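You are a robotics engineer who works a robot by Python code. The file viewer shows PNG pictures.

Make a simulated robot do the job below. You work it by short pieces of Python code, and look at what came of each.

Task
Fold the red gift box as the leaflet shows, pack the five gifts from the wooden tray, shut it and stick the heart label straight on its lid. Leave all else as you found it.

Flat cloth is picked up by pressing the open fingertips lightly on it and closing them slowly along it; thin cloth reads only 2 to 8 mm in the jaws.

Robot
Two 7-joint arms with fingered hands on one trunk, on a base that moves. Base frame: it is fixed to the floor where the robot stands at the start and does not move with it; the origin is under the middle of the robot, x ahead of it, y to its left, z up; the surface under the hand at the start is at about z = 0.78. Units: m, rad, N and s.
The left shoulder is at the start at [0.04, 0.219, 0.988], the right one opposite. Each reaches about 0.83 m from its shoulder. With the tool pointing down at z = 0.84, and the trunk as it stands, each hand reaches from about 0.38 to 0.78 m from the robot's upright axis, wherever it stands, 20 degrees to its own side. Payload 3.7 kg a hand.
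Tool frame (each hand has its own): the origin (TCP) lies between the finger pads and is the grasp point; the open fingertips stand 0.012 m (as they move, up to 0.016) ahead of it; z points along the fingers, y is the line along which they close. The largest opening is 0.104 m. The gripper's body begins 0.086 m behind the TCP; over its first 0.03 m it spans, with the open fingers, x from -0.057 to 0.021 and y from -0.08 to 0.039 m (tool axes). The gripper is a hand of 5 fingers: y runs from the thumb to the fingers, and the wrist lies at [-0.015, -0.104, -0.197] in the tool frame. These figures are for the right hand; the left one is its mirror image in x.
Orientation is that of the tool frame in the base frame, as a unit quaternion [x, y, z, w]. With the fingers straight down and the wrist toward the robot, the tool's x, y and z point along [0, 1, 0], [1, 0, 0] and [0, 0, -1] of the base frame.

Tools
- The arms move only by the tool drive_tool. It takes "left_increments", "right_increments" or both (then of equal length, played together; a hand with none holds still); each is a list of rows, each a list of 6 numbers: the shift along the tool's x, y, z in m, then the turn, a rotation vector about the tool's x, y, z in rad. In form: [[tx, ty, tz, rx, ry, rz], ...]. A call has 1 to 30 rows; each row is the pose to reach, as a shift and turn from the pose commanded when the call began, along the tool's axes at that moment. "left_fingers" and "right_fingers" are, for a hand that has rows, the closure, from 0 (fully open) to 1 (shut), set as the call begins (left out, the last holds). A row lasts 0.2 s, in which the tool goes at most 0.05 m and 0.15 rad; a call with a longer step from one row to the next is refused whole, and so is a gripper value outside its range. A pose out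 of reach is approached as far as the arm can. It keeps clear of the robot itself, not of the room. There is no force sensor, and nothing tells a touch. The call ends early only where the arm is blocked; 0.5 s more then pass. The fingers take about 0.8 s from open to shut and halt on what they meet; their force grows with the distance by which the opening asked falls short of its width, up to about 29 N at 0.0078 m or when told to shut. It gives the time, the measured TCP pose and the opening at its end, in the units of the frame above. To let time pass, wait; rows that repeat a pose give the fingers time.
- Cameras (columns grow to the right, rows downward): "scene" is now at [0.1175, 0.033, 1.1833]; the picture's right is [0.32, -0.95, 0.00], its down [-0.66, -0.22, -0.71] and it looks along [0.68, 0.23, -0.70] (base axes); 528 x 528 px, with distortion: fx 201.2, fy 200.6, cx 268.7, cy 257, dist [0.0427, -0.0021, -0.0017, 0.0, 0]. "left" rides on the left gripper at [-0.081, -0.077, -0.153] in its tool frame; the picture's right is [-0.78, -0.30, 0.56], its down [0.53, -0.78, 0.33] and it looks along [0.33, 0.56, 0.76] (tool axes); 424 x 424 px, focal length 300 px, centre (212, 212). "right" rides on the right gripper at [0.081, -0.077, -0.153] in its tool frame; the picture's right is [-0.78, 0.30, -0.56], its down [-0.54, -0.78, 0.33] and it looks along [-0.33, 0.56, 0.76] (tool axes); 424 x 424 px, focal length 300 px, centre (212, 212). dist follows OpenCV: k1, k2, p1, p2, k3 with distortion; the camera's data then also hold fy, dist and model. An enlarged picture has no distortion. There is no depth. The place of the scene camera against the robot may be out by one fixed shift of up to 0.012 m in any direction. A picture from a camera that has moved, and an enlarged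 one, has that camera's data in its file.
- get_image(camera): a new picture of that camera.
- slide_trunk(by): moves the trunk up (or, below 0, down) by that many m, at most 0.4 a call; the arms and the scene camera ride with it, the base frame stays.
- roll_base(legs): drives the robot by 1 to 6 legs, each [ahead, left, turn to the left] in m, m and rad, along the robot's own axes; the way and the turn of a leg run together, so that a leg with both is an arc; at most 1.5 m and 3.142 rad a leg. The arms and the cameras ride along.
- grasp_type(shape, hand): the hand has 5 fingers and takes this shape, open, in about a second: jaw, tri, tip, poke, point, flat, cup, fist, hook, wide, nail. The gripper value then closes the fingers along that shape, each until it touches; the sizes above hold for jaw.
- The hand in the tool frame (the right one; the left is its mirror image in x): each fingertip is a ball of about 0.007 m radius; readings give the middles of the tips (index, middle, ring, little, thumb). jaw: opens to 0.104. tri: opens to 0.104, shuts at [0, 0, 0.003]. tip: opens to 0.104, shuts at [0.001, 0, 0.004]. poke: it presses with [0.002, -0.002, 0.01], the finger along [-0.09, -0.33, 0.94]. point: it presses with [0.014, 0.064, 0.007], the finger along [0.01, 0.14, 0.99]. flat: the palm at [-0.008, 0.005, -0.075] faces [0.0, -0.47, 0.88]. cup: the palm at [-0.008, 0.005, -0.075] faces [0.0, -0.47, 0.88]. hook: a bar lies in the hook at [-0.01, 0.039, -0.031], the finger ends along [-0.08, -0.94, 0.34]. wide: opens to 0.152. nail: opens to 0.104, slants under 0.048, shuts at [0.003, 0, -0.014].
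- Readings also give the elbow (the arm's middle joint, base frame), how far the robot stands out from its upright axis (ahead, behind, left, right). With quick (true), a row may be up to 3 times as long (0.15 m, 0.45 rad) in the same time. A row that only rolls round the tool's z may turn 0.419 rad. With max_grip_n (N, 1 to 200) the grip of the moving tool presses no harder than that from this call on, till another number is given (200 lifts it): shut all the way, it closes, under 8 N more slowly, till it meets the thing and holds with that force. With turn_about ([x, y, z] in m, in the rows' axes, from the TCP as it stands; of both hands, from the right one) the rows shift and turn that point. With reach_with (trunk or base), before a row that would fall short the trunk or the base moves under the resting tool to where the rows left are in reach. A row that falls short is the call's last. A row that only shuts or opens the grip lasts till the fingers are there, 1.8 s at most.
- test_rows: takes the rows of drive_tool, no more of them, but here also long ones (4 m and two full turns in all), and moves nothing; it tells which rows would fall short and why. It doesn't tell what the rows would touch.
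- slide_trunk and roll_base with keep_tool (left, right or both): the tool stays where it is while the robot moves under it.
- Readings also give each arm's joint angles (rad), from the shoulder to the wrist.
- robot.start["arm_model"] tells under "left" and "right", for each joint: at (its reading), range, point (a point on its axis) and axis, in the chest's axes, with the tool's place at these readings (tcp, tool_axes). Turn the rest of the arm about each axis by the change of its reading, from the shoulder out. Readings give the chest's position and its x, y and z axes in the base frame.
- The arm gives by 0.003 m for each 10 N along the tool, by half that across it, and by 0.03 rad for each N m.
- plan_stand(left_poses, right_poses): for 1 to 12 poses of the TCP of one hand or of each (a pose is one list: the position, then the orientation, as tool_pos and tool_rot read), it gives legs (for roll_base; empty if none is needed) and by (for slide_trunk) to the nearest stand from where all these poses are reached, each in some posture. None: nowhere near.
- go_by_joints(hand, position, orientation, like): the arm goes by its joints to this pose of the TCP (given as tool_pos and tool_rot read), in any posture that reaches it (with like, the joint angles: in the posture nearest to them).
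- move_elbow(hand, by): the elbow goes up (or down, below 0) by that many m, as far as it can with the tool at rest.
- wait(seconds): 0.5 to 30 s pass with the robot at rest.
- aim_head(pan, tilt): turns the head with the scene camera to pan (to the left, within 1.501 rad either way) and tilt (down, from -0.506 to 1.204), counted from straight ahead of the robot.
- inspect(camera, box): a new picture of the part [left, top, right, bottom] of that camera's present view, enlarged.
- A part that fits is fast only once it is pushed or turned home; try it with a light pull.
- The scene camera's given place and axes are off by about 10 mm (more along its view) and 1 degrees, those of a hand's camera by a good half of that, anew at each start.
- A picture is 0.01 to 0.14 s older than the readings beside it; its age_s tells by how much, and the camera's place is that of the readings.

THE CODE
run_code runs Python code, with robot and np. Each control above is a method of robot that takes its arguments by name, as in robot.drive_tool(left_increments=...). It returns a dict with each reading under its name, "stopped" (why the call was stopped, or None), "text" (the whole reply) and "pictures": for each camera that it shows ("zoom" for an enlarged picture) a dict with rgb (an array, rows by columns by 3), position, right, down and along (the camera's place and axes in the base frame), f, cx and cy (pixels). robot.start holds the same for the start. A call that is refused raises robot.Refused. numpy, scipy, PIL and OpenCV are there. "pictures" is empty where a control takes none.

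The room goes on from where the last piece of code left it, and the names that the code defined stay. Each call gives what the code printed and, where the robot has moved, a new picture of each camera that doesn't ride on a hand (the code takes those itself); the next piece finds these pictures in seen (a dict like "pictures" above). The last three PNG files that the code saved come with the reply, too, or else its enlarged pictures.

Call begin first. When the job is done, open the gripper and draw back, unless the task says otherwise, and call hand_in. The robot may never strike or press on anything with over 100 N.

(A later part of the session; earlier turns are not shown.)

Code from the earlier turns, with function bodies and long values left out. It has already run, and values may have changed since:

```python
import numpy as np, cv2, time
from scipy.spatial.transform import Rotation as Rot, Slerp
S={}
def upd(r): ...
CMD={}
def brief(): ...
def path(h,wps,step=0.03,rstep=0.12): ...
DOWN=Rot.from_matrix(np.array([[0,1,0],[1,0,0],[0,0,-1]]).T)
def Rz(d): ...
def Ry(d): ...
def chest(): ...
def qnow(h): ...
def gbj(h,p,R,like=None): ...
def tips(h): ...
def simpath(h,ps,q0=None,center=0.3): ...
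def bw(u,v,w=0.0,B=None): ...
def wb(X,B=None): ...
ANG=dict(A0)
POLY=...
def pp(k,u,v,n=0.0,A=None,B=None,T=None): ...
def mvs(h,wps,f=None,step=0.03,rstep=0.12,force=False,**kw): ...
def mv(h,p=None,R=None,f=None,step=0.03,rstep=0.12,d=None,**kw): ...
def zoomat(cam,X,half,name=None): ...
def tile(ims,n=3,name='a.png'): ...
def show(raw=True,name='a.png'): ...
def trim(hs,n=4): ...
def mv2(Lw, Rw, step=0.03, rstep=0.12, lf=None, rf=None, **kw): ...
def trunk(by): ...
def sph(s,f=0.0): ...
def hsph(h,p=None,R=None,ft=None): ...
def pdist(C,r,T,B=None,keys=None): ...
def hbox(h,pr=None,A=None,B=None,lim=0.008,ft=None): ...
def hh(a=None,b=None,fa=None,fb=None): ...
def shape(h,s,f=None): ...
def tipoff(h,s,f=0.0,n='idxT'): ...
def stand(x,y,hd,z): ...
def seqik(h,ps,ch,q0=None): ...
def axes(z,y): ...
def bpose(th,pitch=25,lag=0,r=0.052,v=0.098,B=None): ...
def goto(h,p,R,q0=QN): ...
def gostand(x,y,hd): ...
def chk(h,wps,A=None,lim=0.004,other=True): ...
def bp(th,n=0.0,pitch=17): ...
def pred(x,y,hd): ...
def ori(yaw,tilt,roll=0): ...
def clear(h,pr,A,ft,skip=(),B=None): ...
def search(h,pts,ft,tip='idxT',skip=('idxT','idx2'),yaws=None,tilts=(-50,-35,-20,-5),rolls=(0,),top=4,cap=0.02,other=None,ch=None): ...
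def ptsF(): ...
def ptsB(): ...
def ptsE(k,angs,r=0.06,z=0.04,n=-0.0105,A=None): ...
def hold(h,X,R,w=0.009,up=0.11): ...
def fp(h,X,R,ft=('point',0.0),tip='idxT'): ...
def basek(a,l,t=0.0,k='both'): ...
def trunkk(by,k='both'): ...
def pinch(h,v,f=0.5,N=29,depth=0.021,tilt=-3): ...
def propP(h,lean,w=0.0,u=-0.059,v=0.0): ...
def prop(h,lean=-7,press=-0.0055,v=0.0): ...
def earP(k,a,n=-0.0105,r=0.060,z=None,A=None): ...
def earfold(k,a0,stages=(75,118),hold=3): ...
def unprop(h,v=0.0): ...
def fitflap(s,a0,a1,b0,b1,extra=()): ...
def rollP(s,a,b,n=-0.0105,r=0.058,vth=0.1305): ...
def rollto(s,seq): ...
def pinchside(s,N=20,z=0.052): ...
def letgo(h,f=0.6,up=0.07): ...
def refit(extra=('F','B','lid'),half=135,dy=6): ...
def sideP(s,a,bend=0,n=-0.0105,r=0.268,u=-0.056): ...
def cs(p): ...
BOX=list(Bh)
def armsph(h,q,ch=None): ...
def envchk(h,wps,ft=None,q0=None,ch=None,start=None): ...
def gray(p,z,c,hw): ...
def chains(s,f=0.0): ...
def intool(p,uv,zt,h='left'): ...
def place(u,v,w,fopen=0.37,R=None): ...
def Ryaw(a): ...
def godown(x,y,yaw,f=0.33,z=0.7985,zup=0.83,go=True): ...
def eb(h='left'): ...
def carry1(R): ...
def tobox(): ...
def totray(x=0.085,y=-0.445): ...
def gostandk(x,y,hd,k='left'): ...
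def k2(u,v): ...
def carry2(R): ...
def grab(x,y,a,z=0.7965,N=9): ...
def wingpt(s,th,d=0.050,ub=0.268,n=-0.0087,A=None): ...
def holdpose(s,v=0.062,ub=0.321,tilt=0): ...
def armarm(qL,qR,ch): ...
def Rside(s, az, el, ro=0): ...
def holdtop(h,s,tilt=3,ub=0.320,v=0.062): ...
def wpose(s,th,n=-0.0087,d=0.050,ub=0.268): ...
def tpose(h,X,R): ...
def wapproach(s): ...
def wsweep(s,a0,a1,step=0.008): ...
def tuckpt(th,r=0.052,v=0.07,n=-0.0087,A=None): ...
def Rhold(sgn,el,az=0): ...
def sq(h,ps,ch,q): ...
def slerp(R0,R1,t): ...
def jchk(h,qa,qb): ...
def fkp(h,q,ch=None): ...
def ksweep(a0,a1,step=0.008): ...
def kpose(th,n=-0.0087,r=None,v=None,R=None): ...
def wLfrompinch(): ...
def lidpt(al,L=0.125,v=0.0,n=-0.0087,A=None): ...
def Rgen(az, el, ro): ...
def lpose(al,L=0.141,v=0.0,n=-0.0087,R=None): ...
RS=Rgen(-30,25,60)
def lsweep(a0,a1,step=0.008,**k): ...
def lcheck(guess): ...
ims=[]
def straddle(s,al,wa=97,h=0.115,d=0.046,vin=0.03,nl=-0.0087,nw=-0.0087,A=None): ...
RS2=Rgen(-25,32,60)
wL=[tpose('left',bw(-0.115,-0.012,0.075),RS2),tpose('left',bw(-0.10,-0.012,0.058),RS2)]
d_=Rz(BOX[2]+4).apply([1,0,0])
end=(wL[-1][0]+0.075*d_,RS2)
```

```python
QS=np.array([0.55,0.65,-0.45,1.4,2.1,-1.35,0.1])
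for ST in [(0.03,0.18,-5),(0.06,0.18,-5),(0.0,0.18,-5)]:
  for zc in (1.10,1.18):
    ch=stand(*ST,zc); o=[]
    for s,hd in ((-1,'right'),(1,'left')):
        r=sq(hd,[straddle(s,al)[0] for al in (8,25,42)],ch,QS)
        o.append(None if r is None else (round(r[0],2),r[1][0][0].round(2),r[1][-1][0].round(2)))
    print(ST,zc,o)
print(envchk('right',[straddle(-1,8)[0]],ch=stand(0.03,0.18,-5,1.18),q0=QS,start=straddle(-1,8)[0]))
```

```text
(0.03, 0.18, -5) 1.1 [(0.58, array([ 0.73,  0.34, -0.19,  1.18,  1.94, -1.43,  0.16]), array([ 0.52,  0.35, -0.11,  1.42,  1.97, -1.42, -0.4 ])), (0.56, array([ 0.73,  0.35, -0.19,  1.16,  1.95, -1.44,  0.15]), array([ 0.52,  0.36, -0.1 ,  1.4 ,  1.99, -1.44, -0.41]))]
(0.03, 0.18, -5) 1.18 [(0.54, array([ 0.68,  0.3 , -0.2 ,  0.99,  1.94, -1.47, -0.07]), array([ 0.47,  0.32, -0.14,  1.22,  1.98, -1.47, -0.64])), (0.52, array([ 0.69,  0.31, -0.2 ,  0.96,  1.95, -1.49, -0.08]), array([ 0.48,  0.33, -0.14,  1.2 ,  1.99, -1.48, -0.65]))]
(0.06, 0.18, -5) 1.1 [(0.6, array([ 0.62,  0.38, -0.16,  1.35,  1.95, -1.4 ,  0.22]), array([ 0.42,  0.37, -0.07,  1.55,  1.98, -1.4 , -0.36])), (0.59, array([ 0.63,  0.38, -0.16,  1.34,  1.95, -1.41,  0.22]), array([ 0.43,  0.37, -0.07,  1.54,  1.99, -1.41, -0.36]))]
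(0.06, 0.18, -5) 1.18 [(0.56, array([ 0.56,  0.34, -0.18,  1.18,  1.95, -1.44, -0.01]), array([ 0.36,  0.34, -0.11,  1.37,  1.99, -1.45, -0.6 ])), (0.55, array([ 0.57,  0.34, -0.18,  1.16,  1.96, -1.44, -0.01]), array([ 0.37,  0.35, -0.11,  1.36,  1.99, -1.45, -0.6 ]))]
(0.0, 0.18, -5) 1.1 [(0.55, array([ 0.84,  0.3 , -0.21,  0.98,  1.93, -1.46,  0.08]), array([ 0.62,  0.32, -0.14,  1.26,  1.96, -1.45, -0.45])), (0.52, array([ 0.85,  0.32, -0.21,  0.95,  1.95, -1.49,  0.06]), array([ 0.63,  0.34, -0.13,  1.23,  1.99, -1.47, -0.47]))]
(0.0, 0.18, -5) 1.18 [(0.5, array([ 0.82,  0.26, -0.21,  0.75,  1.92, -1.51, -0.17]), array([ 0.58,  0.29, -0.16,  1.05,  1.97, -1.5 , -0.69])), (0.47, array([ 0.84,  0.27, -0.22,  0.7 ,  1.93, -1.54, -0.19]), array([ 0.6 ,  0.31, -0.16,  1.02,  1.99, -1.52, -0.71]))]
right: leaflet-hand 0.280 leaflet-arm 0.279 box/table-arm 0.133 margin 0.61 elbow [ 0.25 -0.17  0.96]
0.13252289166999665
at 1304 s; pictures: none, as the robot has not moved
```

```python
def jgo(h,p,R,qseed,n=3):
    r=sq(h,[(p,R)],chest(),qseed); qb=r[1][0][0]
    for i in range(n):
        qa=qnow(h); q=qa+(qb-qa)/(n-i)
        p_,R_=fkp(h,q) if i<n-1 else (p,R)
        gbj(h,p_,R_,like=[float(v) for v in q])
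    print(h,qnow(h).round(2))
gostand(-0.33,0.18,-5)
trunk(1.15-S['chest position'][2])
x1,y1,h1=S['robot x, y, heading']
sh_=np.array([x1-0.04,y1-0.18,0])
PRE={}
for s,hd in ((-1,'right'),(1,'left')):
    pr=straddle(s,10)[0]; PRE[hd]=(bw(0.04,s*0.225,0.20),pr[1])
# right first: out to the side, away from the left arm
jgo('right',PRE['right'][0]+sh_,PRE['right'][1],QS,n=2)
jgo('left',PRE['left'][0]+sh_,PRE['left'][1],QS,n=3)
shape('right','tip',0.35); shape('left','tip',0.35)
brief()
```

```text
base None [-0.3307, 0.1779, -0.091]
trunk None [-0.3281, 0.1787, 1.1508]
None []
None []
right [ 0.72  0.56 -0.2   0.94  2.15 -1.64 -0.09]
None []
None []
None []
left [ 0.73  0.56 -0.19  0.93  2.14 -1.65 -0.09]
t=1323.6 
 left: p=[0.1986 0.3593 0.9803] z=[-0.58 -0.81 -0.09] y=[ 0.8  -0.59  0.15] err=[-0.1  0.1  0. ]mm 0.0deg w=0.0686 el=[-0.0599, 0.5425, 0.9607]
 right: p=[ 0.1568 -0.089   0.9791] z=[-0.43  0.9  -0.09] y=[0.89 0.44 0.15] err=[ 0.6  0.5 -0.6]mm 0.2deg w=0.0688 el=[-0.131, -0.227, 0.9617]
at 1324 s; pictures: scene
```

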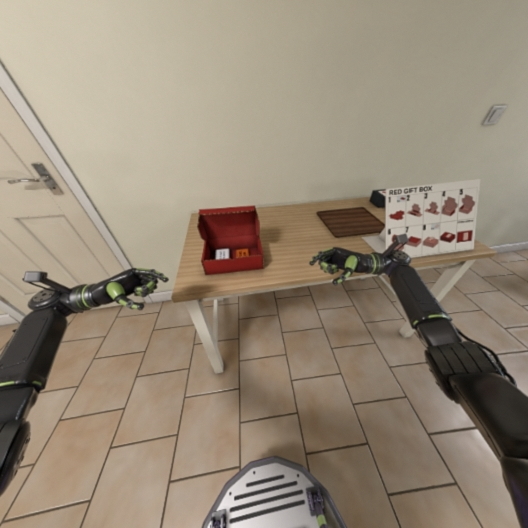

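```python
gostand(0.04,0.18,-5)
robot.aim_head(pan=0.0,tilt=0.65)
refit(extra=('B','lid','tuck','wL','wR'))
al0=ANG['lid']
prR,L,_=straddle(-1,al0); prL,_,_=straddle(1,al0)
fS=1-(L-0.014)/0.104; print(fS)
def backz(pr,d): return (pr[0]-d*pr[1].apply([0,0,1]),pr[1])
wl=[backz(prL,0.06),backz(prL,0.025)]; wr=[backz(prR,0.06),backz(prR,0.025)]
chk('left',wl,lim=0.01); chk('right',wr,lim=0.01)
mv2(wl,wr,step=0.02,lf=fS,rf=fS); trim('left',2); trim('right',2)
print(np.array(S['left_fingertips']).round(4),np.array(S['right_fingertips']).round(4))
refit(extra=('B','lid','tuck','wL','wR'))
show(raw=False)
```

```text
base None [0.04, 0.1797, -0.1]
fit {'x': 508.9, 'y': 141.7, 'yaw': -4.9, 'B': 92.1, 'lid': 6.0, 'tuck': 71.4, 'wL': 84.4, 'wR': 84.7} inl 0.97
0.5142917383897583
left near {} hh 0.292 ik (True, 0.37)
right near {} hh 0.281 ik (True, 0.38)
[[ 0.0002  0.0318  0.0043]
 [ 0.0088 -0.004  -0.0474]
 [ 0.025  -0.0066 -0.0545]
 [ 0.037  -0.0075 -0.0629]
 [ 0.0006 -0.0332  0.0021]] [[ 0.0004  0.0316  0.0029]
 [-0.0093 -0.0044 -0.0471]
 [-0.0244 -0.0068 -0.0549]
 [-0.0371 -0.0081 -0.0621]
 [ 0.0001 -0.0327  0.0033]]
fit {'x': 508.9, 'y': 141.6, 'yaw': -5.2, 'B': 89.7, 'lid': 9.6, 'tuck': 70.0, 'wL': 84.0, 'wR': 79.1} inl 0.93
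at 1332 s; pictures: scene, a.png
```

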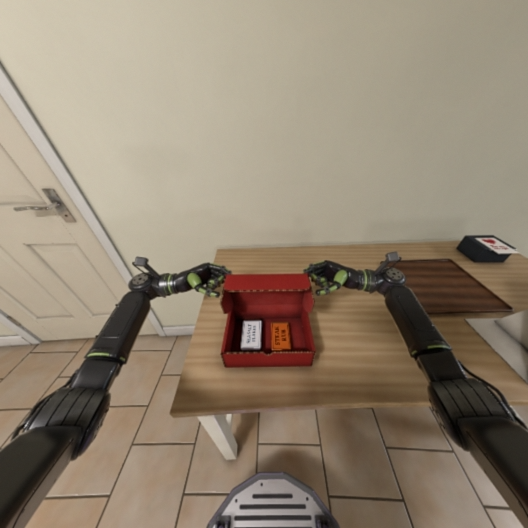

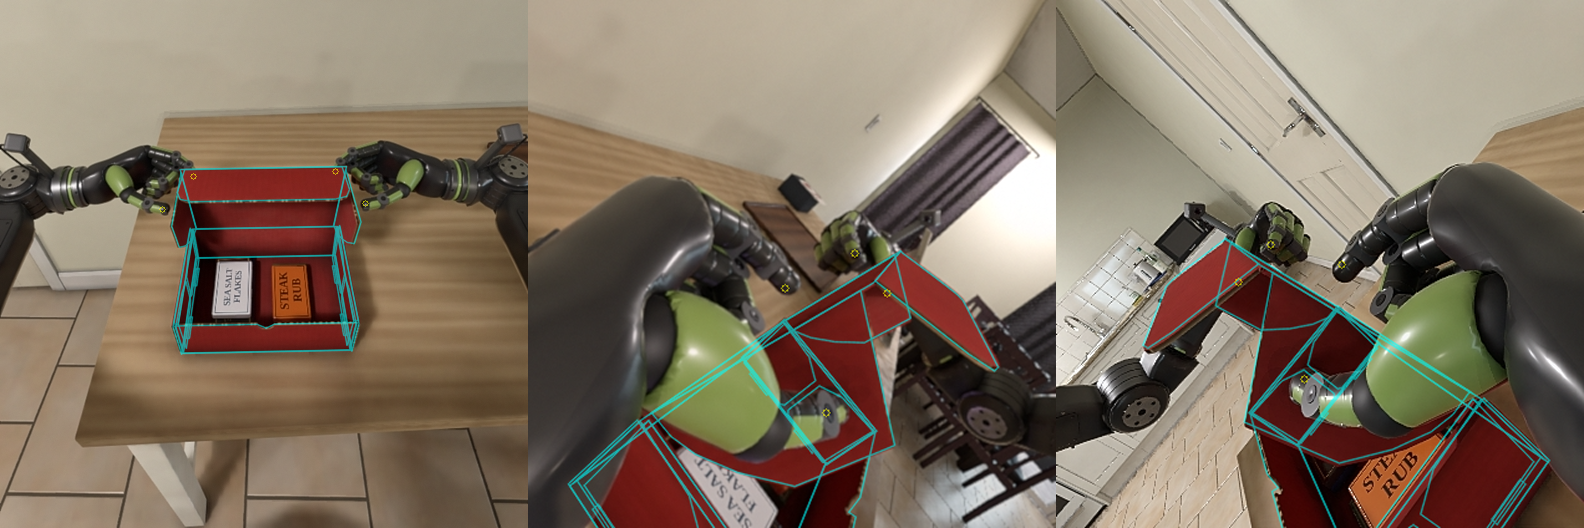

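```python
ANG['wR']=84
def ssweep(a0,a1,step=0.007,wa=98):
    als=np.linspace(a0,a1,max(1,int(abs(a1-a0)/4))+1)
    mv2([straddle(1,a,wa=wa)[0] for a in als],[straddle(-1,a,wa=wa)[0] for a in als],step=step)
def scheck(g):
    ANG['lid']=g
    refit(extra=('B','lid','tuck','wL','wR'))
    for hd in ('left','right'): print(hd,[wb(t).round(4) for t in np.array(tips(hd))[[0,4]]])
    brief()
    show(raw=False)
    zl=zoomat('scene',bw(0.03,0.11,0.08),28); zr=zoomat('scene',bw(0.03,-0.11,0.08),28)
    tile([zl['rgb'],zr['rgb']],2,'b.png')
ssweep(9.5,21)
ANG['wL']=ANG['wR']=95
scheck(19)
```

```text
fit {'x': 508.5, 'y': 141.5, 'yaw': -5.1, 'B': 89.9, 'lid': 19.6, 'tuck': 70.1, 'wL': 96.7, 'wR': 96.9} inl 0.91
left [array([0.0466, 0.0786, 0.1889]), array([-0.0059,  0.1126,  0.1712])]
right [array([ 0.0465, -0.0804,  0.1886]), array([-0.0072, -0.1135,  0.1683])]
t=1333.9 
 left: p=[0.5401 0.2374 0.9599] z=[-0.55 -0.82 -0.18] y=[ 0.76 -0.57  0.3 ] err=[ 0.4 -0.9 -0.5]mm 0.2deg w=0.0503 el=[0.2851, 0.4992, 0.9119]
 right: p=[0.5213 0.0406 0.959 ] z=[-0.39  0.9  -0.18] y=[0.85 0.43 0.3 ] err=[-0.5 -0.3 -1.4]mm 0.6deg w=0.0523 el=[0.2215, -0.1746, 0.9122]
at 1334 s; pictures: scene, a.png, b.png
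```

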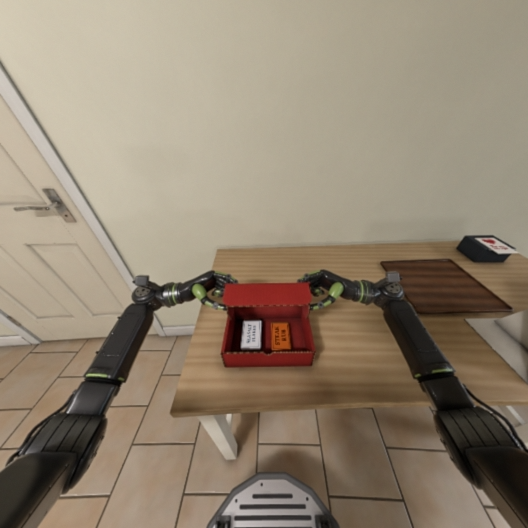

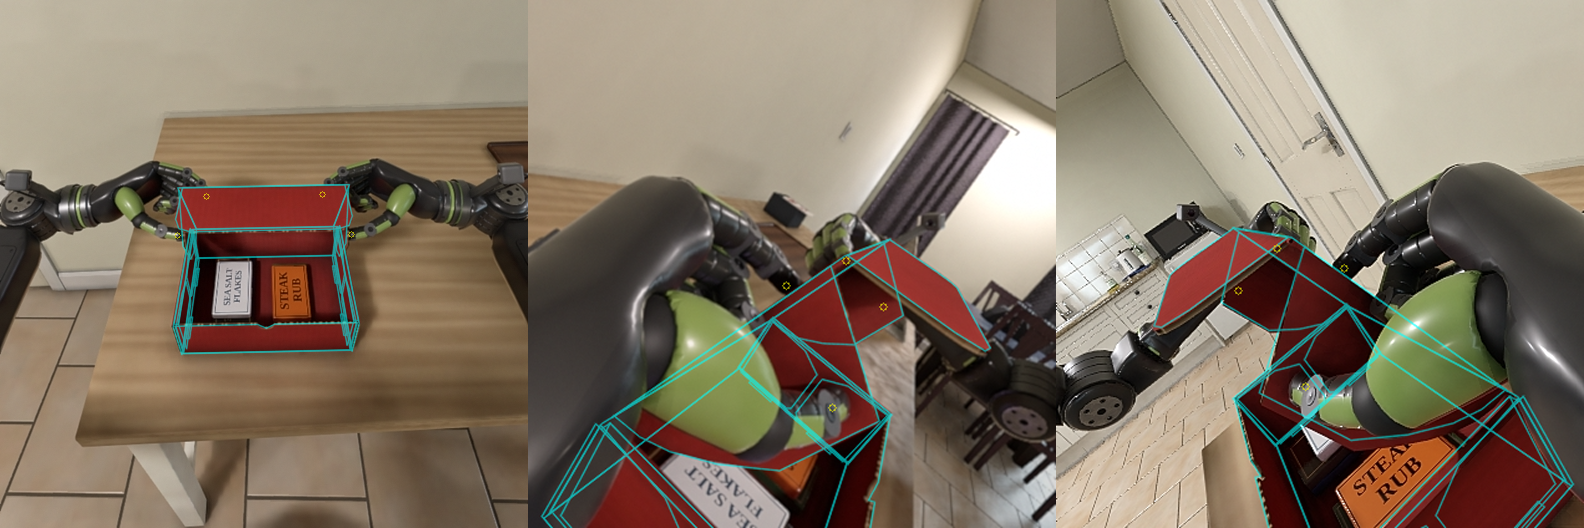

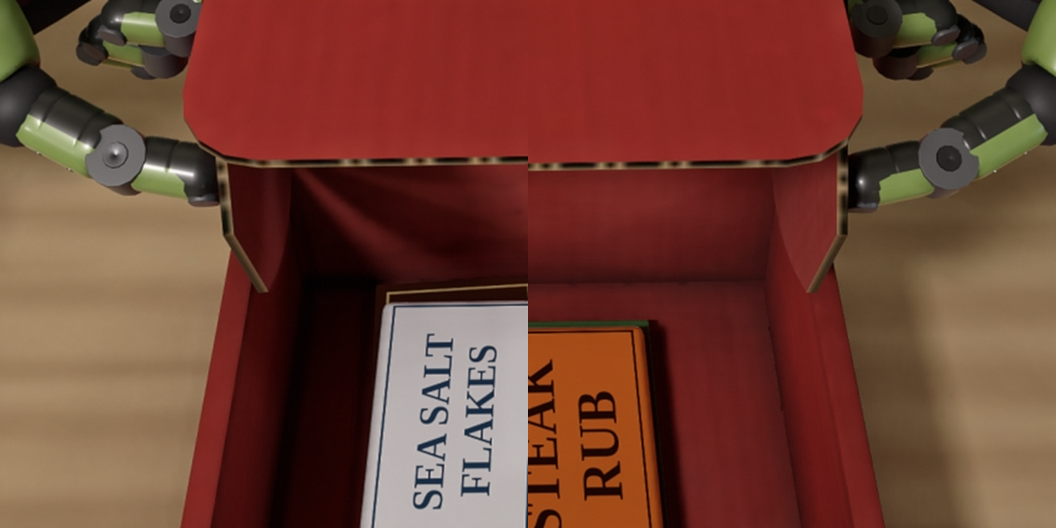

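```python
for al in (40,50,56):
    pr,L,A=straddle(-1,al,wa=98); print(al,hbox('right',pr,A=A,lim=0.015))
ssweep(21,41)
scheck(39)
```

```text
40 {'lid': (4, 'mid1'), 'wR': (4, 'mid2')}
50 {'lid': (4, 'mid1'), 'wR': (4, 'mid2')}
56 {'lid': (4, 'mid1'), 'wR': (4, 'mid2'), 'sR': (11, 'thT'), 'tR': (8, 'thT'), 'iR': (12, 'thT')}
fit {'x': 508.9, 'y': 140.7, 'yaw': -5.3, 'B': 91.3, 'lid': 37.8, 'tuck': 69.9, 'wL': 96.8, 'wR': 97.2} inl 0.9
left [array([0.0112, 0.0795, 0.1706]), array([-0.0311,  0.1128,  0.1341])]
right [array([ 0.0082, -0.0809,  0.1706]), array([-0.0334, -0.1143,  0.1347])]
t=1336.6 
 left: p=[0.5098 0.2401 0.934 ] z=[-0.46 -0.83 -0.33] y=[ 0.61 -0.56  0.56] err=[ 2.  -0.9 -0.7]mm 0.3deg w=0.0509 el=[0.2545, 0.4967, 0.893]
 right: p=[0.4889 0.0421 0.9336] z=[-0.3   0.9  -0.33] y=[0.7  0.44 0.56] err=[-1.3 -1.5 -1.1]mm 0.4deg w=0.0505 el=[0.1952, -0.1655, 0.8912]
at 1337 s; pictures: scene, a.png, b.png
```

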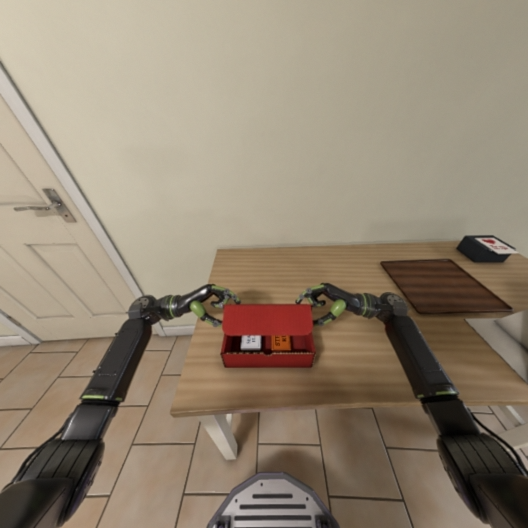

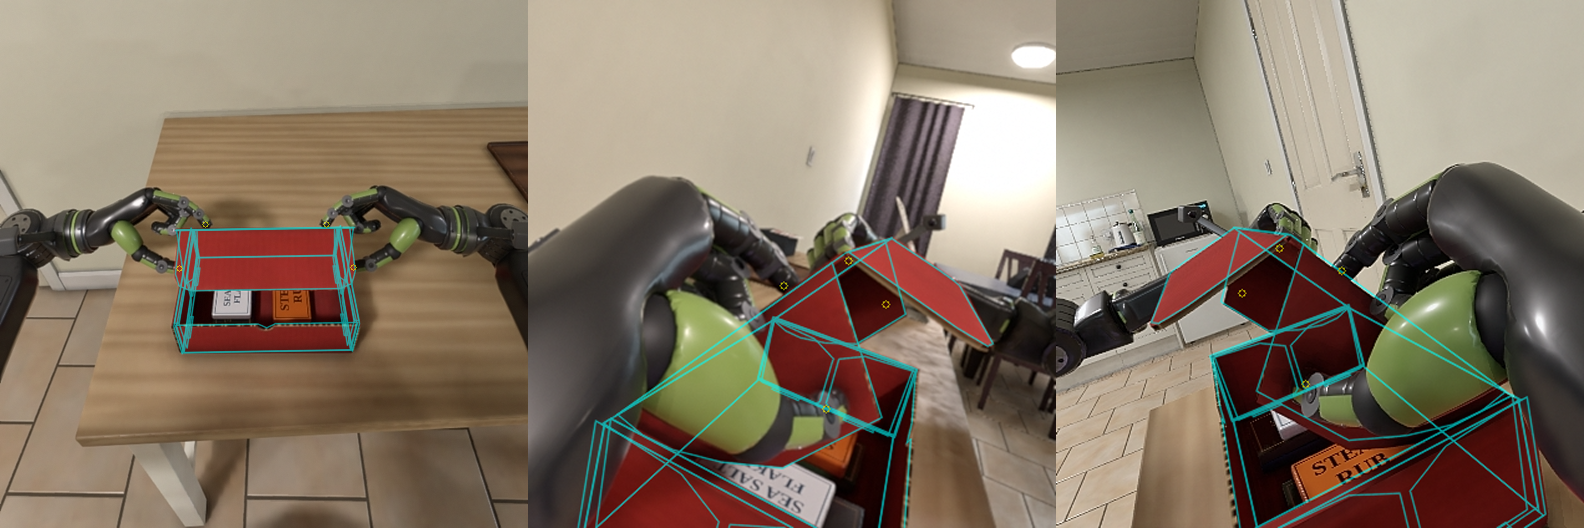

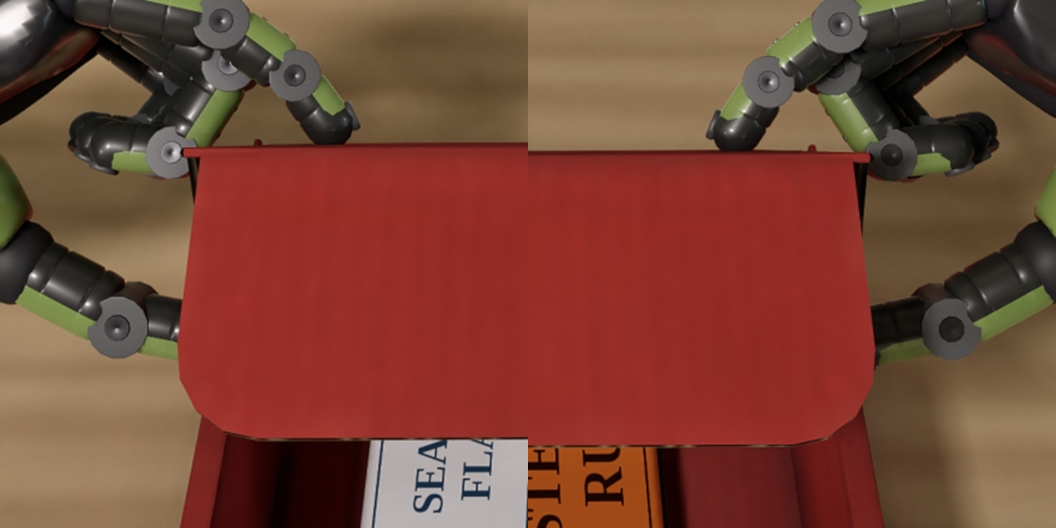

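```python
ssweep(39,51)
scheck(49)
for al,wa in ((51,60),(60,55),(72,55)):
    for s,hd in ((-1,'right'),):
        pr,L,A=straddle(s,al,wa=wa); A['wL']=A['wR']=89
        print(al,round(L,4),hbox(hd,pr,A=A,ft=('tip',1-(L-0.014)/0.104),lim=0.015),sq(hd,[pr],chest(),qnow(hd))[0])
```

```text
fit {'x': 506.0, 'y': 140.8, 'yaw': -6.0, 'B': 89.5, 'lid': 51.7, 'tuck': 68.5, 'wL': 97.3, 'wR': 97.5} inl 0.93
left [array([-0.0059,  0.0788,  0.157 ]), array([-0.0405,  0.1119,  0.1116])]
right [array([-0.0049, -0.0803,  0.155 ]), array([-0.0392, -0.1157,  0.1104])]
t=1338.5 
 left: p=[0.4944 0.241  0.9156] z=[-0.39 -0.83 -0.4 ] y=[ 0.48 -0.55  0.68] err=[ 1.1 -0.7  0. ]mm 0.2deg w=0.0505 el=[0.2403, 0.4913, 0.8849]
 right: p=[0.4751 0.0444 0.9141] z=[-0.22  0.89 -0.4 ] y=[0.58 0.45 0.68] err=[ 0.2  0.1 -1.5]mm 0.4deg w=0.0516 el=[0.1772, -0.1625, 0.8807]
51 0.0749 {'lid': (-2, 'idxT'), 'wR': (15, 'mid2')} 0.4742608359529348
60 0.0758 {'lid': (-2, 'idxT')} 0.5198852788533674
72 0.0758 {'lid': (-2, 'idxT')} 0.5938963060352198
at 1338 s; pictures: scene, a.png, b.png
```

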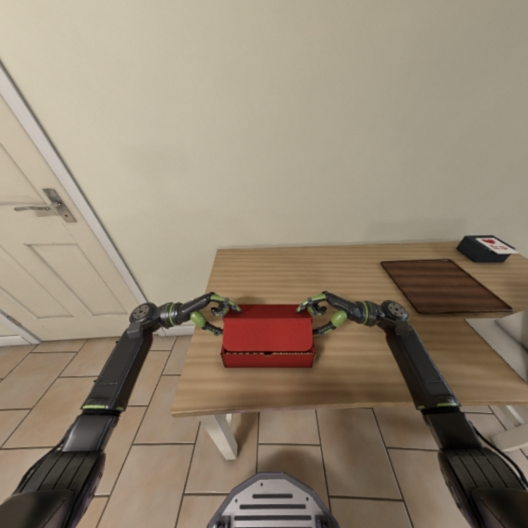

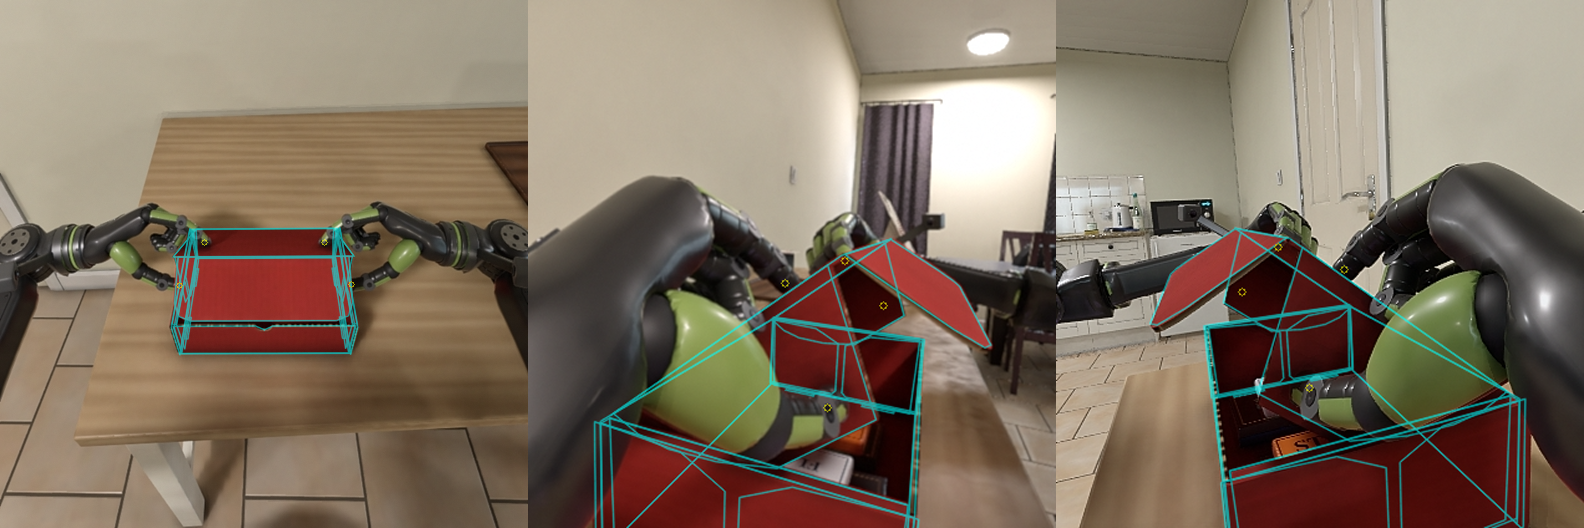

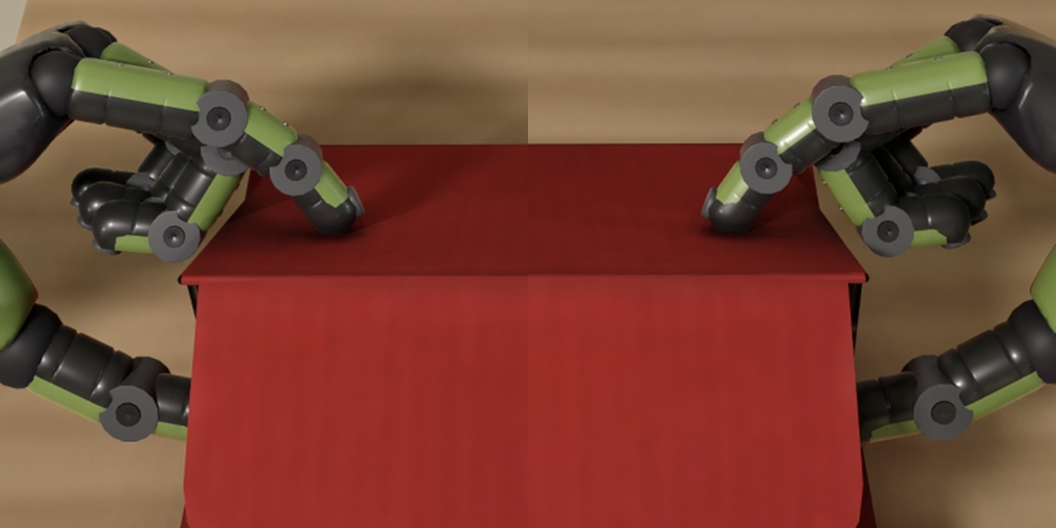

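```python
def ipose(s,al,wa=42,h=0.115,vin=0.03,nl=-0.0087):
    pr,L,A=straddle(s,al,wa=wa,h=h,vin=vin)
    I=pp('lid',0.155+h,s*(0.110-vin),nl,A)
    return (I-pr[1].apply([0,0.032,0.0035]),pr[1])
for al in (51,62,74):
    print(al,hbox('right',ipose(-1,al),A=dict(ANG,lid=al,wL=89,wR=89),lim=0.015),sq('right',[ipose(-1,al)],chest(),qnow('right'))[0])
mv2([ipose(1,51.5,wa=w) for w in (85,70,55,42)],[ipose(-1,51.5,wa=w) for w in (85,70,55,42)],step=0.01,rstep=0.06)
als=np.linspace(52,74,7)
mv2([ipose(1,a) for a in als],[ipose(-1,a) for a in als],step=0.007)
ANG['wL']=ANG['wR']=89; ANG['lid']=72
refit(extra=('B','lid','tuck'))
brief(); show(raw=False)
```

```text
51 {'lid': (2, 'idxT')} 0.42234040885338664
62 {'lid': (2, 'idxT')} 0.5220529824029669
74 {'lid': (2, 'idxT')} 0.6193074913213372
fit {'x': 505.7, 'y': 141.0, 'yaw': -6.3, 'B': 89.7, 'lid': 72.4, 'tuck': 69.5} inl 0.95
t=1344.4 
 left: p=[0.4878 0.2536 0.8898] z=[-0.3  -0.4  -0.87] y=[ 0.02 -0.91  0.41] err=[ 1.5 -0.4 -0.2]mm 0.1deg w=0.0503 el=[0.2927, 0.5185, 0.9288]
 right: p=[0.4634 0.0327 0.8913] z=[-0.21  0.45 -0.87] y=[0.22 0.88 0.41] err=[ 0.4 -1.6  1.3]mm 0.3deg w=0.0505 el=[0.2192, -0.204, 0.9306]
at 1344 s; pictures: scene, a.png
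```

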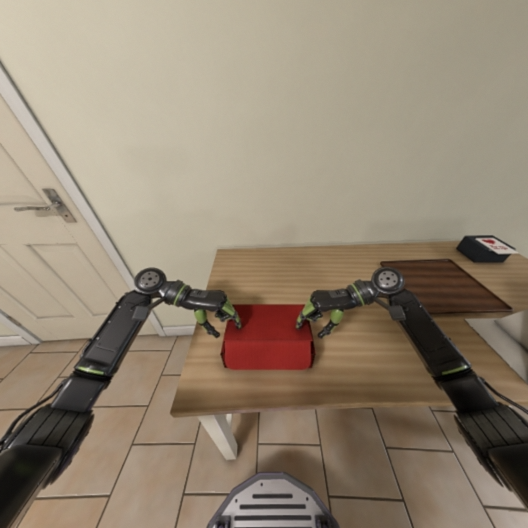

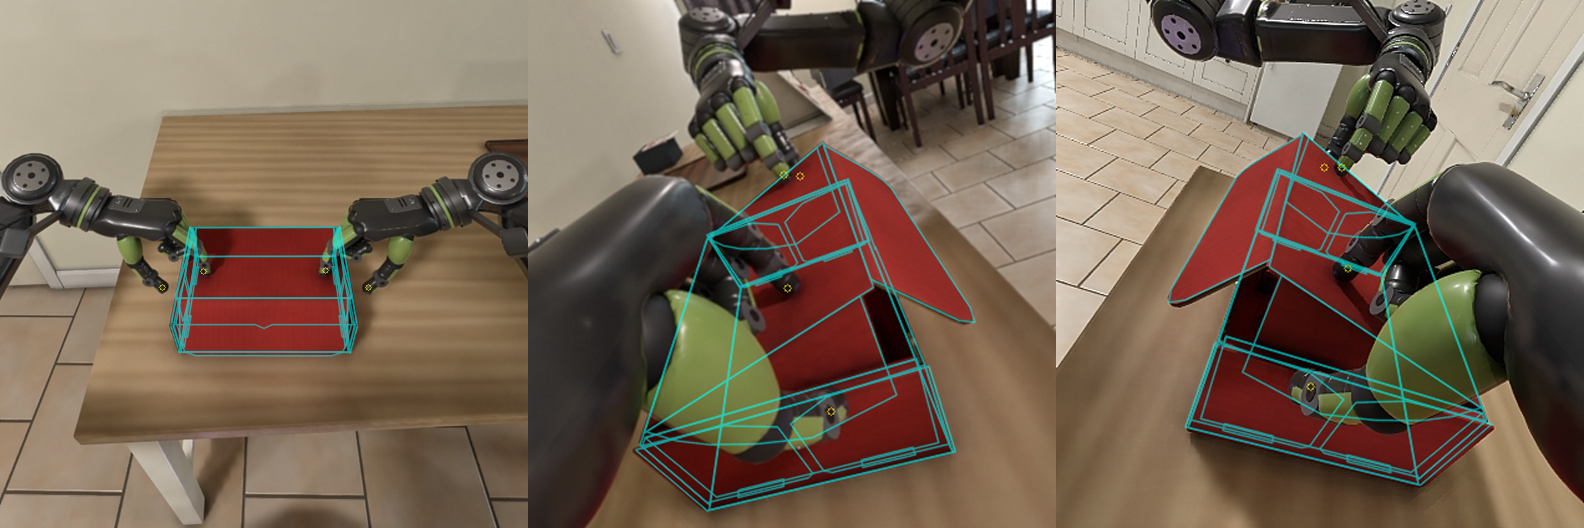

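```python
upd(robot.wait(seconds=2))
als=np.linspace(72,42,7)
mv2([ipose(1,a) for a in als],[ipose(-1,a) for a in als],step=0.012)
PL,RL=CMD['left']; PR,RR=CMD['right']
mv2([(PL+[0.0,0.04,0.04],RL)],[(PR+[0.0,-0.04,0.04],RR)],step=0.02)
upd(robot.wait(seconds=1))
ANG['lid']=50
refit(extra=('B','lid','tuck'))
show(raw=False)
```

```text
fit {'x': 505.9, 'y': 141.9, 'yaw': -6.2, 'B': 89.6, 'lid': 54.8, 'tuck': 69.2} inl 0.94
at 1350 s; pictures: scene, a.png
```

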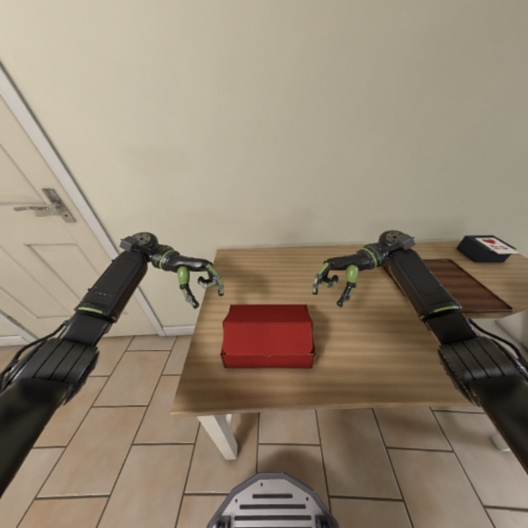

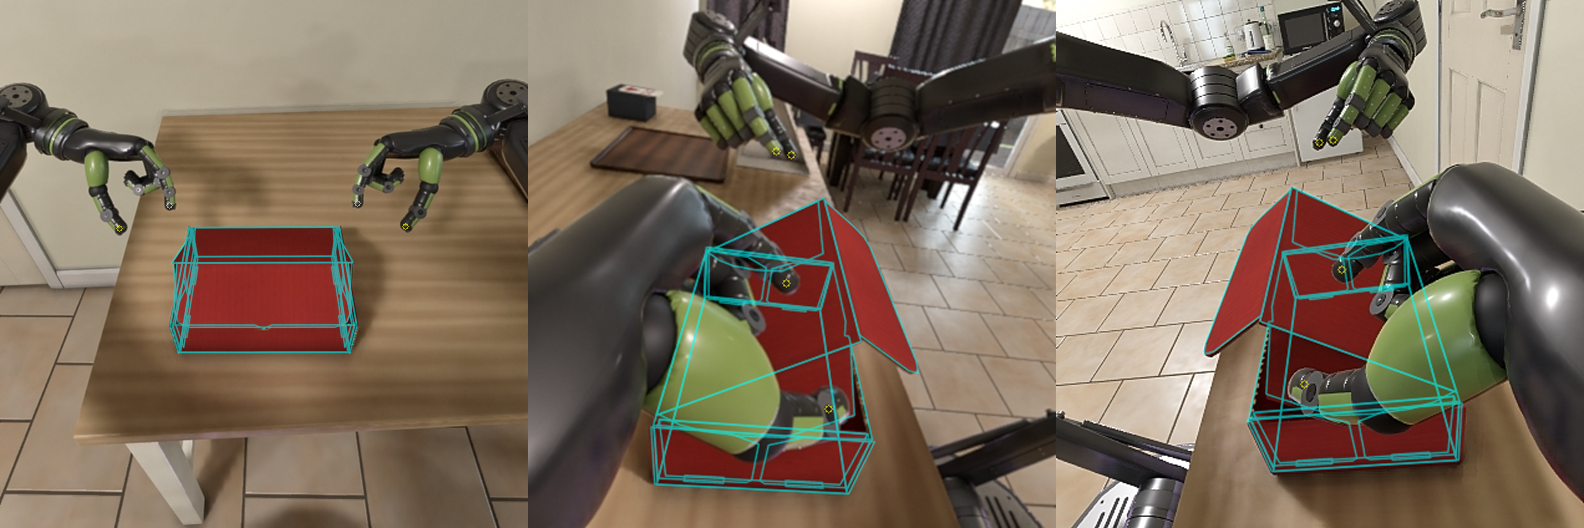

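```python
LT_=0.060   # distance between the two tips
def fpose2(al,th,r=0.047,v=0.0,yaw=0,L=None,nl=-0.0087,nt=-0.0087,A=None,pitch=None):
    L=L or LT_
    A=dict(A or ANG); A['lid']=al; A['tuck']=th
    T=pp('tuck',0.310+r,v,nt,A)
    best=None
    for b in np.arange(0.0,0.07,0.0005):
        I=pp('lid',0.310-b,v+np.sin(np.radians(yaw))*L,nl,A)
        e=abs(np.linalg.norm(I-T)-L)
        if best is None or e<best[0]: best=(e,b,I)
    I=best[2]; y=(I-T)/np.linalg.norm(I-T)
    ev=Rz(BOX[2]).apply([0,1,0])
    z=np.cross(ev,y); z/=np.linalg.norm(z)
    R=Rot.from_matrix(np.c_[np.cross(y,z),y,z])
    return (T+y*L/2-0.0035*z,R),best[1],A
seqF=[(55,69.5),(56,85),(58,100),(60,108),(64,107),(69,104)]
fT=1-(LT_-0.013)/0.104
BS=(bw(0.091,0.015,0.052),ori(-93,0))
print(hbox('left',BS,A=dict(ANG,lid=55),ft=('jaw',0.2),lim=0.015))
for al,th in seqF:
    pr,b,A=fpose2(al,th)
    print(al,th,'b',round(b,4),pr[1].apply([0,0,1]).round(2),hbox('right',pr,A=A,ft=('tip',fT),lim=0.01),hh(BS,pr,('jaw',0.2),('tip',fT)),'tuck tip',wb(pp('tuck',0.381,0,-0.0015,A)).round(4))
for ST in [(0.04,0.18,-5),(0.0,0.18,-5),(-0.04,0.18,-5),(-0.03,0.16,-15),(-0.03,0.22,-20),(-0.06,0.20,-15)]:
  for zc in (1.15,1.22):
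    ch=stand(*ST,zc)
    r=sq('right',[fpose2(*a)[0] for a in seqF],ch,qnow('right')); l=sq('left',[BS],ch,qnow('left'))
    print(ST,zc,None if r is None else (round(r[0],2),r[1][-1][0].round(2)),None if l is None else (round(l[0],2),l[1][0][0].round(2)))
```

```text
{'B': (-7, 'idx2'), 'lid': (-3, 'idx1')}
55 69.5 b 0.009 [ 0.35 -0.04 -0.94] {'lid': (-2, 'idxT'), 'tuck': (0, 'thT')} 0.081 tuck tip [-0.107  -0.      0.1305]
56 85 b 0.012 [ 0.52 -0.06 -0.85] {'lid': (-2, 'idxT'), 'tuck': (0, 'thT')} 0.084 tuck tip [-0.0951  0.      0.1129]
58 100 b 0.02 [ 0.61 -0.07 -0.79] {'lid': (-2, 'idxT'), 'tuck': (0, 'thT')} 0.085 tuck tip [-0.0803 -0.      0.0973]
60 108 b 0.0275 [ 0.62 -0.07 -0.78] {'lid': (-2, 'idxT'), 'tuck': (0, 'thT')} 0.086 tuck tip [-0.0714 -0.      0.0887]
64 107 b 0.0265 [ 0.68 -0.07 -0.73] {'lid': (-2, 'idxT'), 'tuck': (0, 'thT')} 0.093 tuck tip [-0.0729 -0.      0.0784]
69 104 b 0.0235 [ 0.75 -0.08 -0.66] {'F': (7, 'thT'), 'lid': (-2, 'idxT'), 'tuck': (0, 'thT')} 0.102 tuck tip [-0.0759 -0.      0.0656]
(0.04, 0.18, -5) 1.15 (0.2, array([ 0.02,  0.13, -1.03,  2.13, -1.17, -1.19,  1.03])) (0.61, array([ 1.15,  0.21, -1.09,  0.91,  1.59, -1.29, -1.13]))
(0.04, 0.18, -5) 1.22 (0.33, array([-0.01,  0.18, -1.04,  1.94, -1.29, -1.12,  1.3 ])) (0.53, array([ 1.05,  0.13, -1.04,  0.73,  1.53, -1.23, -1.29]))
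(0.0, 0.18, -5) 1.15 (0.26, array([ 0.15,  0.13, -1.  ,  2.05, -1.07, -1.2 ,  1.06])) (0.43, array([ 1.25,  0.03, -1.03,  0.46,  1.6 , -1.34, -1.38]))
(0.0, 0.18, -5) 1.22 (0.38, array([ 0.11,  0.17, -1.03,  1.86, -1.2 , -1.12,  1.31])) None
(-0.04, 0.18, -5) 1.15 (0.21, array([ 0.28,  0.13, -1.  ,  1.95, -0.98, -1.2 ,  1.1 ])) None
(-0.04, 0.18, -5) 1.22 (0.44, array([ 0.24,  0.16, -1.04,  1.76, -1.11, -1.12,  1.34])) None
(-0.03, 0.16, -15) 1.15 (0.26, array([ 0.45,  0.03, -1.24,  1.82, -0.91, -1.26,  1.19])) (0.63, array([ 1.18,  0.33, -0.97,  0.67,  1.6 , -1.36, -1.31]))
(-0.03, 0.16, -15) 1.22 (0.36, array([ 0.38,  0.05, -1.28,  1.64, -1.04, -1.17,  1.4 ])) (0.31, array([ 1.14,  0.19, -0.86,  0.34,  1.51, -1.3 , -1.55]))
(-0.03, 0.22, -20) 1.15 (0.36, array([ 0.51,  0.16, -1.25,  1.89, -0.8 , -1.19,  1.22])) (0.68, array([ 1.16,  0.34, -0.94,  0.72,  1.56, -1.31, -1.21]))
(-0.03, 0.22, -20) 1.22 (0.46, array([ 0.39,  0.15, -1.24,  1.71, -0.99, -1.04,  1.39])) (0.41, array([ 1.11,  0.22, -0.85,  0.44,  1.5 , -1.24, -1.42]))
(-0.06, 0.2, -15) 1.15 (0.37, array([ 0.55,  0.14, -1.23,  1.81, -0.8 , -1.22,  1.25])) None
(-0.06, 0.2, -15) 1.22 (0.46, array([ 0.45,  0.13, -1.23,  1.63, -0.97, -1.09,  1.43])) None
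at 1350 s; pictures: none, as the robot has not moved
```

```python
LT_=0.066; fT=1-(LT_-0.013)/0.104
for yaw in (-90,-87,-93):
  for tilt in (8,14):
    BS=(bw(0.0905,0.015,0.058),ori(yaw,tilt))
    C,r_,N=hsph('left',BS[0],BS[1],ft=('jaw',0.25))
    U=np.array([wb(c) for c in C]); m=U[:,2]<0.085
    g={n:round((u[0]-rr-0.080)*1000,1) for n,u,rr,mm in zip(N,U,r_,m) if mm and u[0]-rr<0.088}
    l=sq('left',[BS],stand(-0.01,0.22,-20,1.16),qnow('left'))
    print(yaw,tilt,g,hbox('left',BS,ft=('jaw',0.25),lim=0.012),None if l is None else round(l[0],2))
```

```text
Traceback (most recent call last):
  File "code210", line 6, in <module>
    C,r_,N=hsph('left',BS[0],BS[1],ft=('jaw',0.25))
    ^^^^^^
ValueError: not enough values to unpack (expected 3, got 2)
at 1350 s; pictures: none, as the robot has not moved
```

```python
N=sph('jaw',0.25)[2]
for yaw in (-90,-87,-93):
  for tilt in (8,14):
    BS=(bw(0.0905,0.015,0.058),ori(yaw,tilt))
    C,r_=hsph('left',BS[0],BS[1],ft=('jaw',0.25))
    U=np.array([wb(c) for c in C]); m=U[:,2]<0.085
    g={}
    for n,u,rr,mm in zip(N,U,r_,m):
        if mm and u[0]-rr<0.088: g[n]=min(g.get(n,99),round(float(u[0]-rr-0.080)*1000,1))
    l=sq('left',[BS],stand(-0.01,0.22,-20,1.16),qnow('left'))
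    print(yaw,tilt,g,hbox('left',BS,ft=('jaw',0.25),lim=0.012),None if l is None else round(l[0],2))
```

```text
Traceback (most recent call last):
  File "code211", line 2, in <module>
    N=sph('jaw',0.25)[2]
      ~~~~~~~~~~~~~~~^^^
IndexError: tuple index out of range
at 1350 s; pictures: none, as the robot has not moved
```

```python
o=sph('jaw',0.25); print([type(x) for x in o],[np.shape(x) for x in o])
o2=hsph('left',BS[0],BS[1],ft=('jaw',0.25)); print([np.shape(x) for x in o2])
N=o[1] if isinstance(o[1][0],str) else o[0]
for yaw in (-90,-87,-93):
  for tilt in (8,14):
    BS=(bw(0.0905,0.015,0.058),ori(yaw,tilt))
    C,r_=hsph('left',BS[0],BS[1],ft=('jaw',0.25))
    U=np.array([wb(c) for c in C]); m=U[:,2]<0.085
    g={}
    for n,u,rr,mm in zip(N,U,r_,m):
        if mm and u[0]-rr<0.088: g[str(n)]=min(g.get(str(n),99),round(float(u[0]-rr-0.080)*1000,1))
    l=sq('left',[BS],stand(-0.01,0.22,-20,1.16),qnow('left'))
    print(yaw,tilt,g,hbox('left',BS,ft=('jaw',0.25),lim=0.012),None if l is None else round(l[0],2))
```

```text
[<class 'numpy.ndarray'>, <class 'list'>] [(67, 4), (67,)]
[(67, 3), (67,)]
-90 8 {'idx1': -2.4, 'idx2': -2.7, 'idxT': -2.5, 'th2': 2.5, 'thT': 3.5} {'B': (-5, 'idx2'), 'lid': (-1, 'idx1')} 0.73
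-90 14 {'idx1': -2.4, 'idx2': -2.7, 'idxT': -2.5, 'th2': 2.5, 'thT': 3.5} {'B': (-5, 'idx2'), 'lid': (-2, 'idx1')} 0.7
-87 8 {'idx1': 0.1, 'idx2': -0.3, 'idxT': -0.1, 'th2': 0.1, 'thT': 1.0} {'B': (-2, 'idx2'), 'lid': (0, 'th2')} 0.74
-87 14 {'idx1': 0.1, 'idx2': -0.4, 'idxT': -0.2, 'th2': 0.2, 'thT': 1.1} {'B': (-2, 'idx2'), 'lid': (0, 'th2')} 0.71
-93 8 {'idx1': -4.8, 'idx2': -5.1, 'idxT': -4.9, 'th2': 4.7, 'thT': 6.0} {'B': (-7, 'idx2'), 'lid': (-3, 'idx1')} 0.71
-93 14 {'idx1': -4.8, 'idx2': -5.1, 'idxT': -4.8, 'th2': 4.7, 'thT': 5.9} {'B': (-7, 'idx2'), 'lid': (-5, 'idx1')} 0.69
at 1350 s; pictures: none, as the robot has not moved
```

```python
gostandk(-0.01,0.22,-20,k='both')
robot.aim_head(pan=0.2,tilt=0.65)
shape('left','jaw',0.25)
refit(extra=('B','lid','tuck'))
RB_=Rz(BOX[2])*Ry(10)*Rz(-87)*DOWN
BS=(bw(0.0905,0.015,0.056),RB_)
print(hbox('left',BS,lim=0.012))
wL=[(bw(0.09,0.08,0.19),RB_),(bw(0.108,0.015,0.13),RB_),(bw(0.102,0.015,0.056),RB_)]
chk('left',wL,lim=0.008); print(simpath('left',path('left',wL+[BS])))
pr0=fpose2(ANG['lid'],ANG['tuck'])[0]
wR=[(bw(-0.06,-0.06,0.24),slerp(CMD['right'][1],pr0[1],0.6)),backz(pr0,0.05),backz(pr0,0.02)]
chk('right',wR,lim=0.008); print(simpath('right',path('right',wR+[fpose2(*a)[0] for a in seqF])))
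```

```text
base None [-0.0037, 0.2132, -0.096]
fit {'x': 505.6, 'y': 141.2, 'yaw': -6.0, 'B': 90.2, 'lid': 53.8, 'tuck': 69.5} inl 0.95
{'B': (-2, 'idxT'), 'lid': (5, 'idx1')}
left near {} hh 0.114 ik (False, 9)
(False, 7, array([ 1.5322, -0.0513, -1.1089,  0.1641,  1.763 , -1.583 , -1.2546]))
right near {} hh 0.097 ik (True, 0.18)
(True, 0.2, array([ 1.1216,  0.3904, -1.7894,  2.1511, -0.2757, -1.8093,  1.7177]))
at 1356 s; pictures: scene, 1816_zoom.png
```

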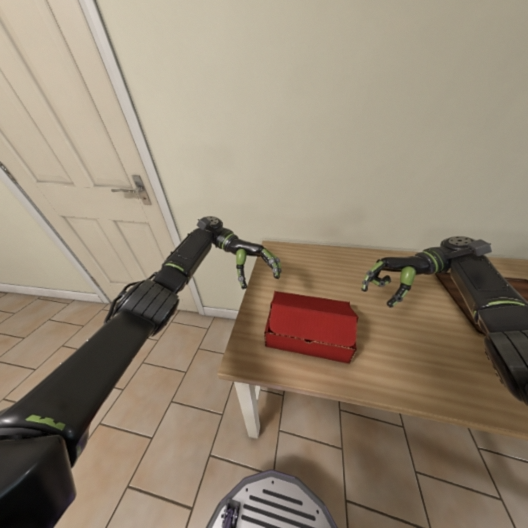

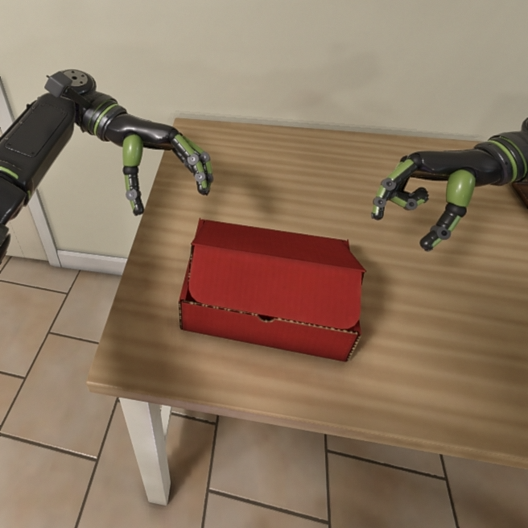

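```python
print(S['text'][:300])
PL,RL=CMD['left']; PR,RR=CMD['right']
mv2([(PL+[-0.04,0.03,0.06],RL)],[(PR+[-0.05,0.03,0.06],RR)])
print(pred(0.0,0.22,-20))
gostand(0.0,0.22,-20)
brief()
refit(extra=('B','lid','tuck'))
RB_=Rz(BOX[2])*Ry(10)*Rz(-87)*DOWN
BS=(bw(0.0905,0.015,0.056),RB_)
wL=[(bw(0.09,0.08,0.20),RB_),(bw(0.108,0.015,0.13),RB_),(bw(0.102,0.015,0.056),RB_)]
chk('left',wL,lim=0.008); print(simpath('left',path('left',wL+[BS])))
pr0=fpose2(ANG['lid'],ANG['tuck'])[0]
wR=[(bw(-0.08,-0.07,0.24),slerp(CMD['right'][1],pr0[1],0.6)),backz(pr0,0.05),backz(pr0,0.02)]
chk('right',wR,lim=0.008); print(simpath('right',path('right',wR+[fpose2(*a)[0] for a in seqF])))
```

```text
Traceback (most recent call last):
  File "code214", line 2, in <module>
    print(S['text'][:300])
          ~^^^^^^^^
KeyError: 'text'
at 1356 s; pictures: none, as the robot has not moved
```

```python
PL,RL=CMD['left']; PR,RR=CMD['right']
mv2([(PL+[-0.04,0.03,0.06],RL)],[(PR+[-0.05,0.03,0.06],RR)])
print(CMD['left'][0],CMD['right'][0])
gostand(0.0,0.22,-20)
brief()
refit(extra=('B','lid','tuck'))
RB_=Rz(BOX[2])*Ry(10)*Rz(-87)*DOWN
BS=(bw(0.0905,0.015,0.056),RB_)
wL=[(bw(0.09,0.08,0.20),RB_),(bw(0.108,0.015,0.13),RB_),(bw(0.102,0.015,0.056),RB_)]
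chk('left',wL,lim=0.008); print(simpath('left',path('left',wL+[BS])))
pr0=fpose2(ANG['lid'],ANG['tuck'])[0]
wR=[(bw(-0.08,-0.07,0.24),slerp(CMD['right'][1],pr0[1],0.6)),backz(pr0,0.05),backz(pr0,0.02)]
chk('right',wR,lim=0.008); print(simpath('right',path('right',wR+[fpose2(*a)[0] for a in seqF])))
```

```text
[0.4802 0.3182 1.045 ] [0.4444 0.0182 1.0425]
base None [-0.0036, 0.2109, -0.35]
t=1359.0 
 left: p=[0.4893 0.1979 1.0448] z=[-0.79 -0.16 -0.6 ] y=[-0.02 -0.96  0.28] err=[0. 0. 0.]mm 0.0deg w=0.08 el=[0.4015, 0.4536, 1.0389]
 right: p=[ 0.3811 -0.0863  1.041 ] z=[-0.48  0.64 -0.6 ] y=[0.62 0.73 0.28] err=[0. 0. 0.]mm 0.0deg w=0.0497 el=[0.1472, -0.2283, 1.0264]
fit {'x': 504.9, 'y': 142.2, 'yaw': -6.0, 'B': 88.8, 'lid': 55.5, 'tuck': 68.9} inl 0.94
left near {} hh 0.215 ik (True, 0.19)
(True, 0.19, array([ 1.1883,  0.4119, -1.1107,  0.8078,  1.7404, -1.3073, -0.9919]))
right near {} hh 0.012 ik (True, 0.29)
(True, 0.33, array([ 1.1493,  0.1736, -1.7682,  1.9894, -0.2032, -1.6107,  1.6474]))
at 1359 s; pictures: scene, 1823_zoom.png
```

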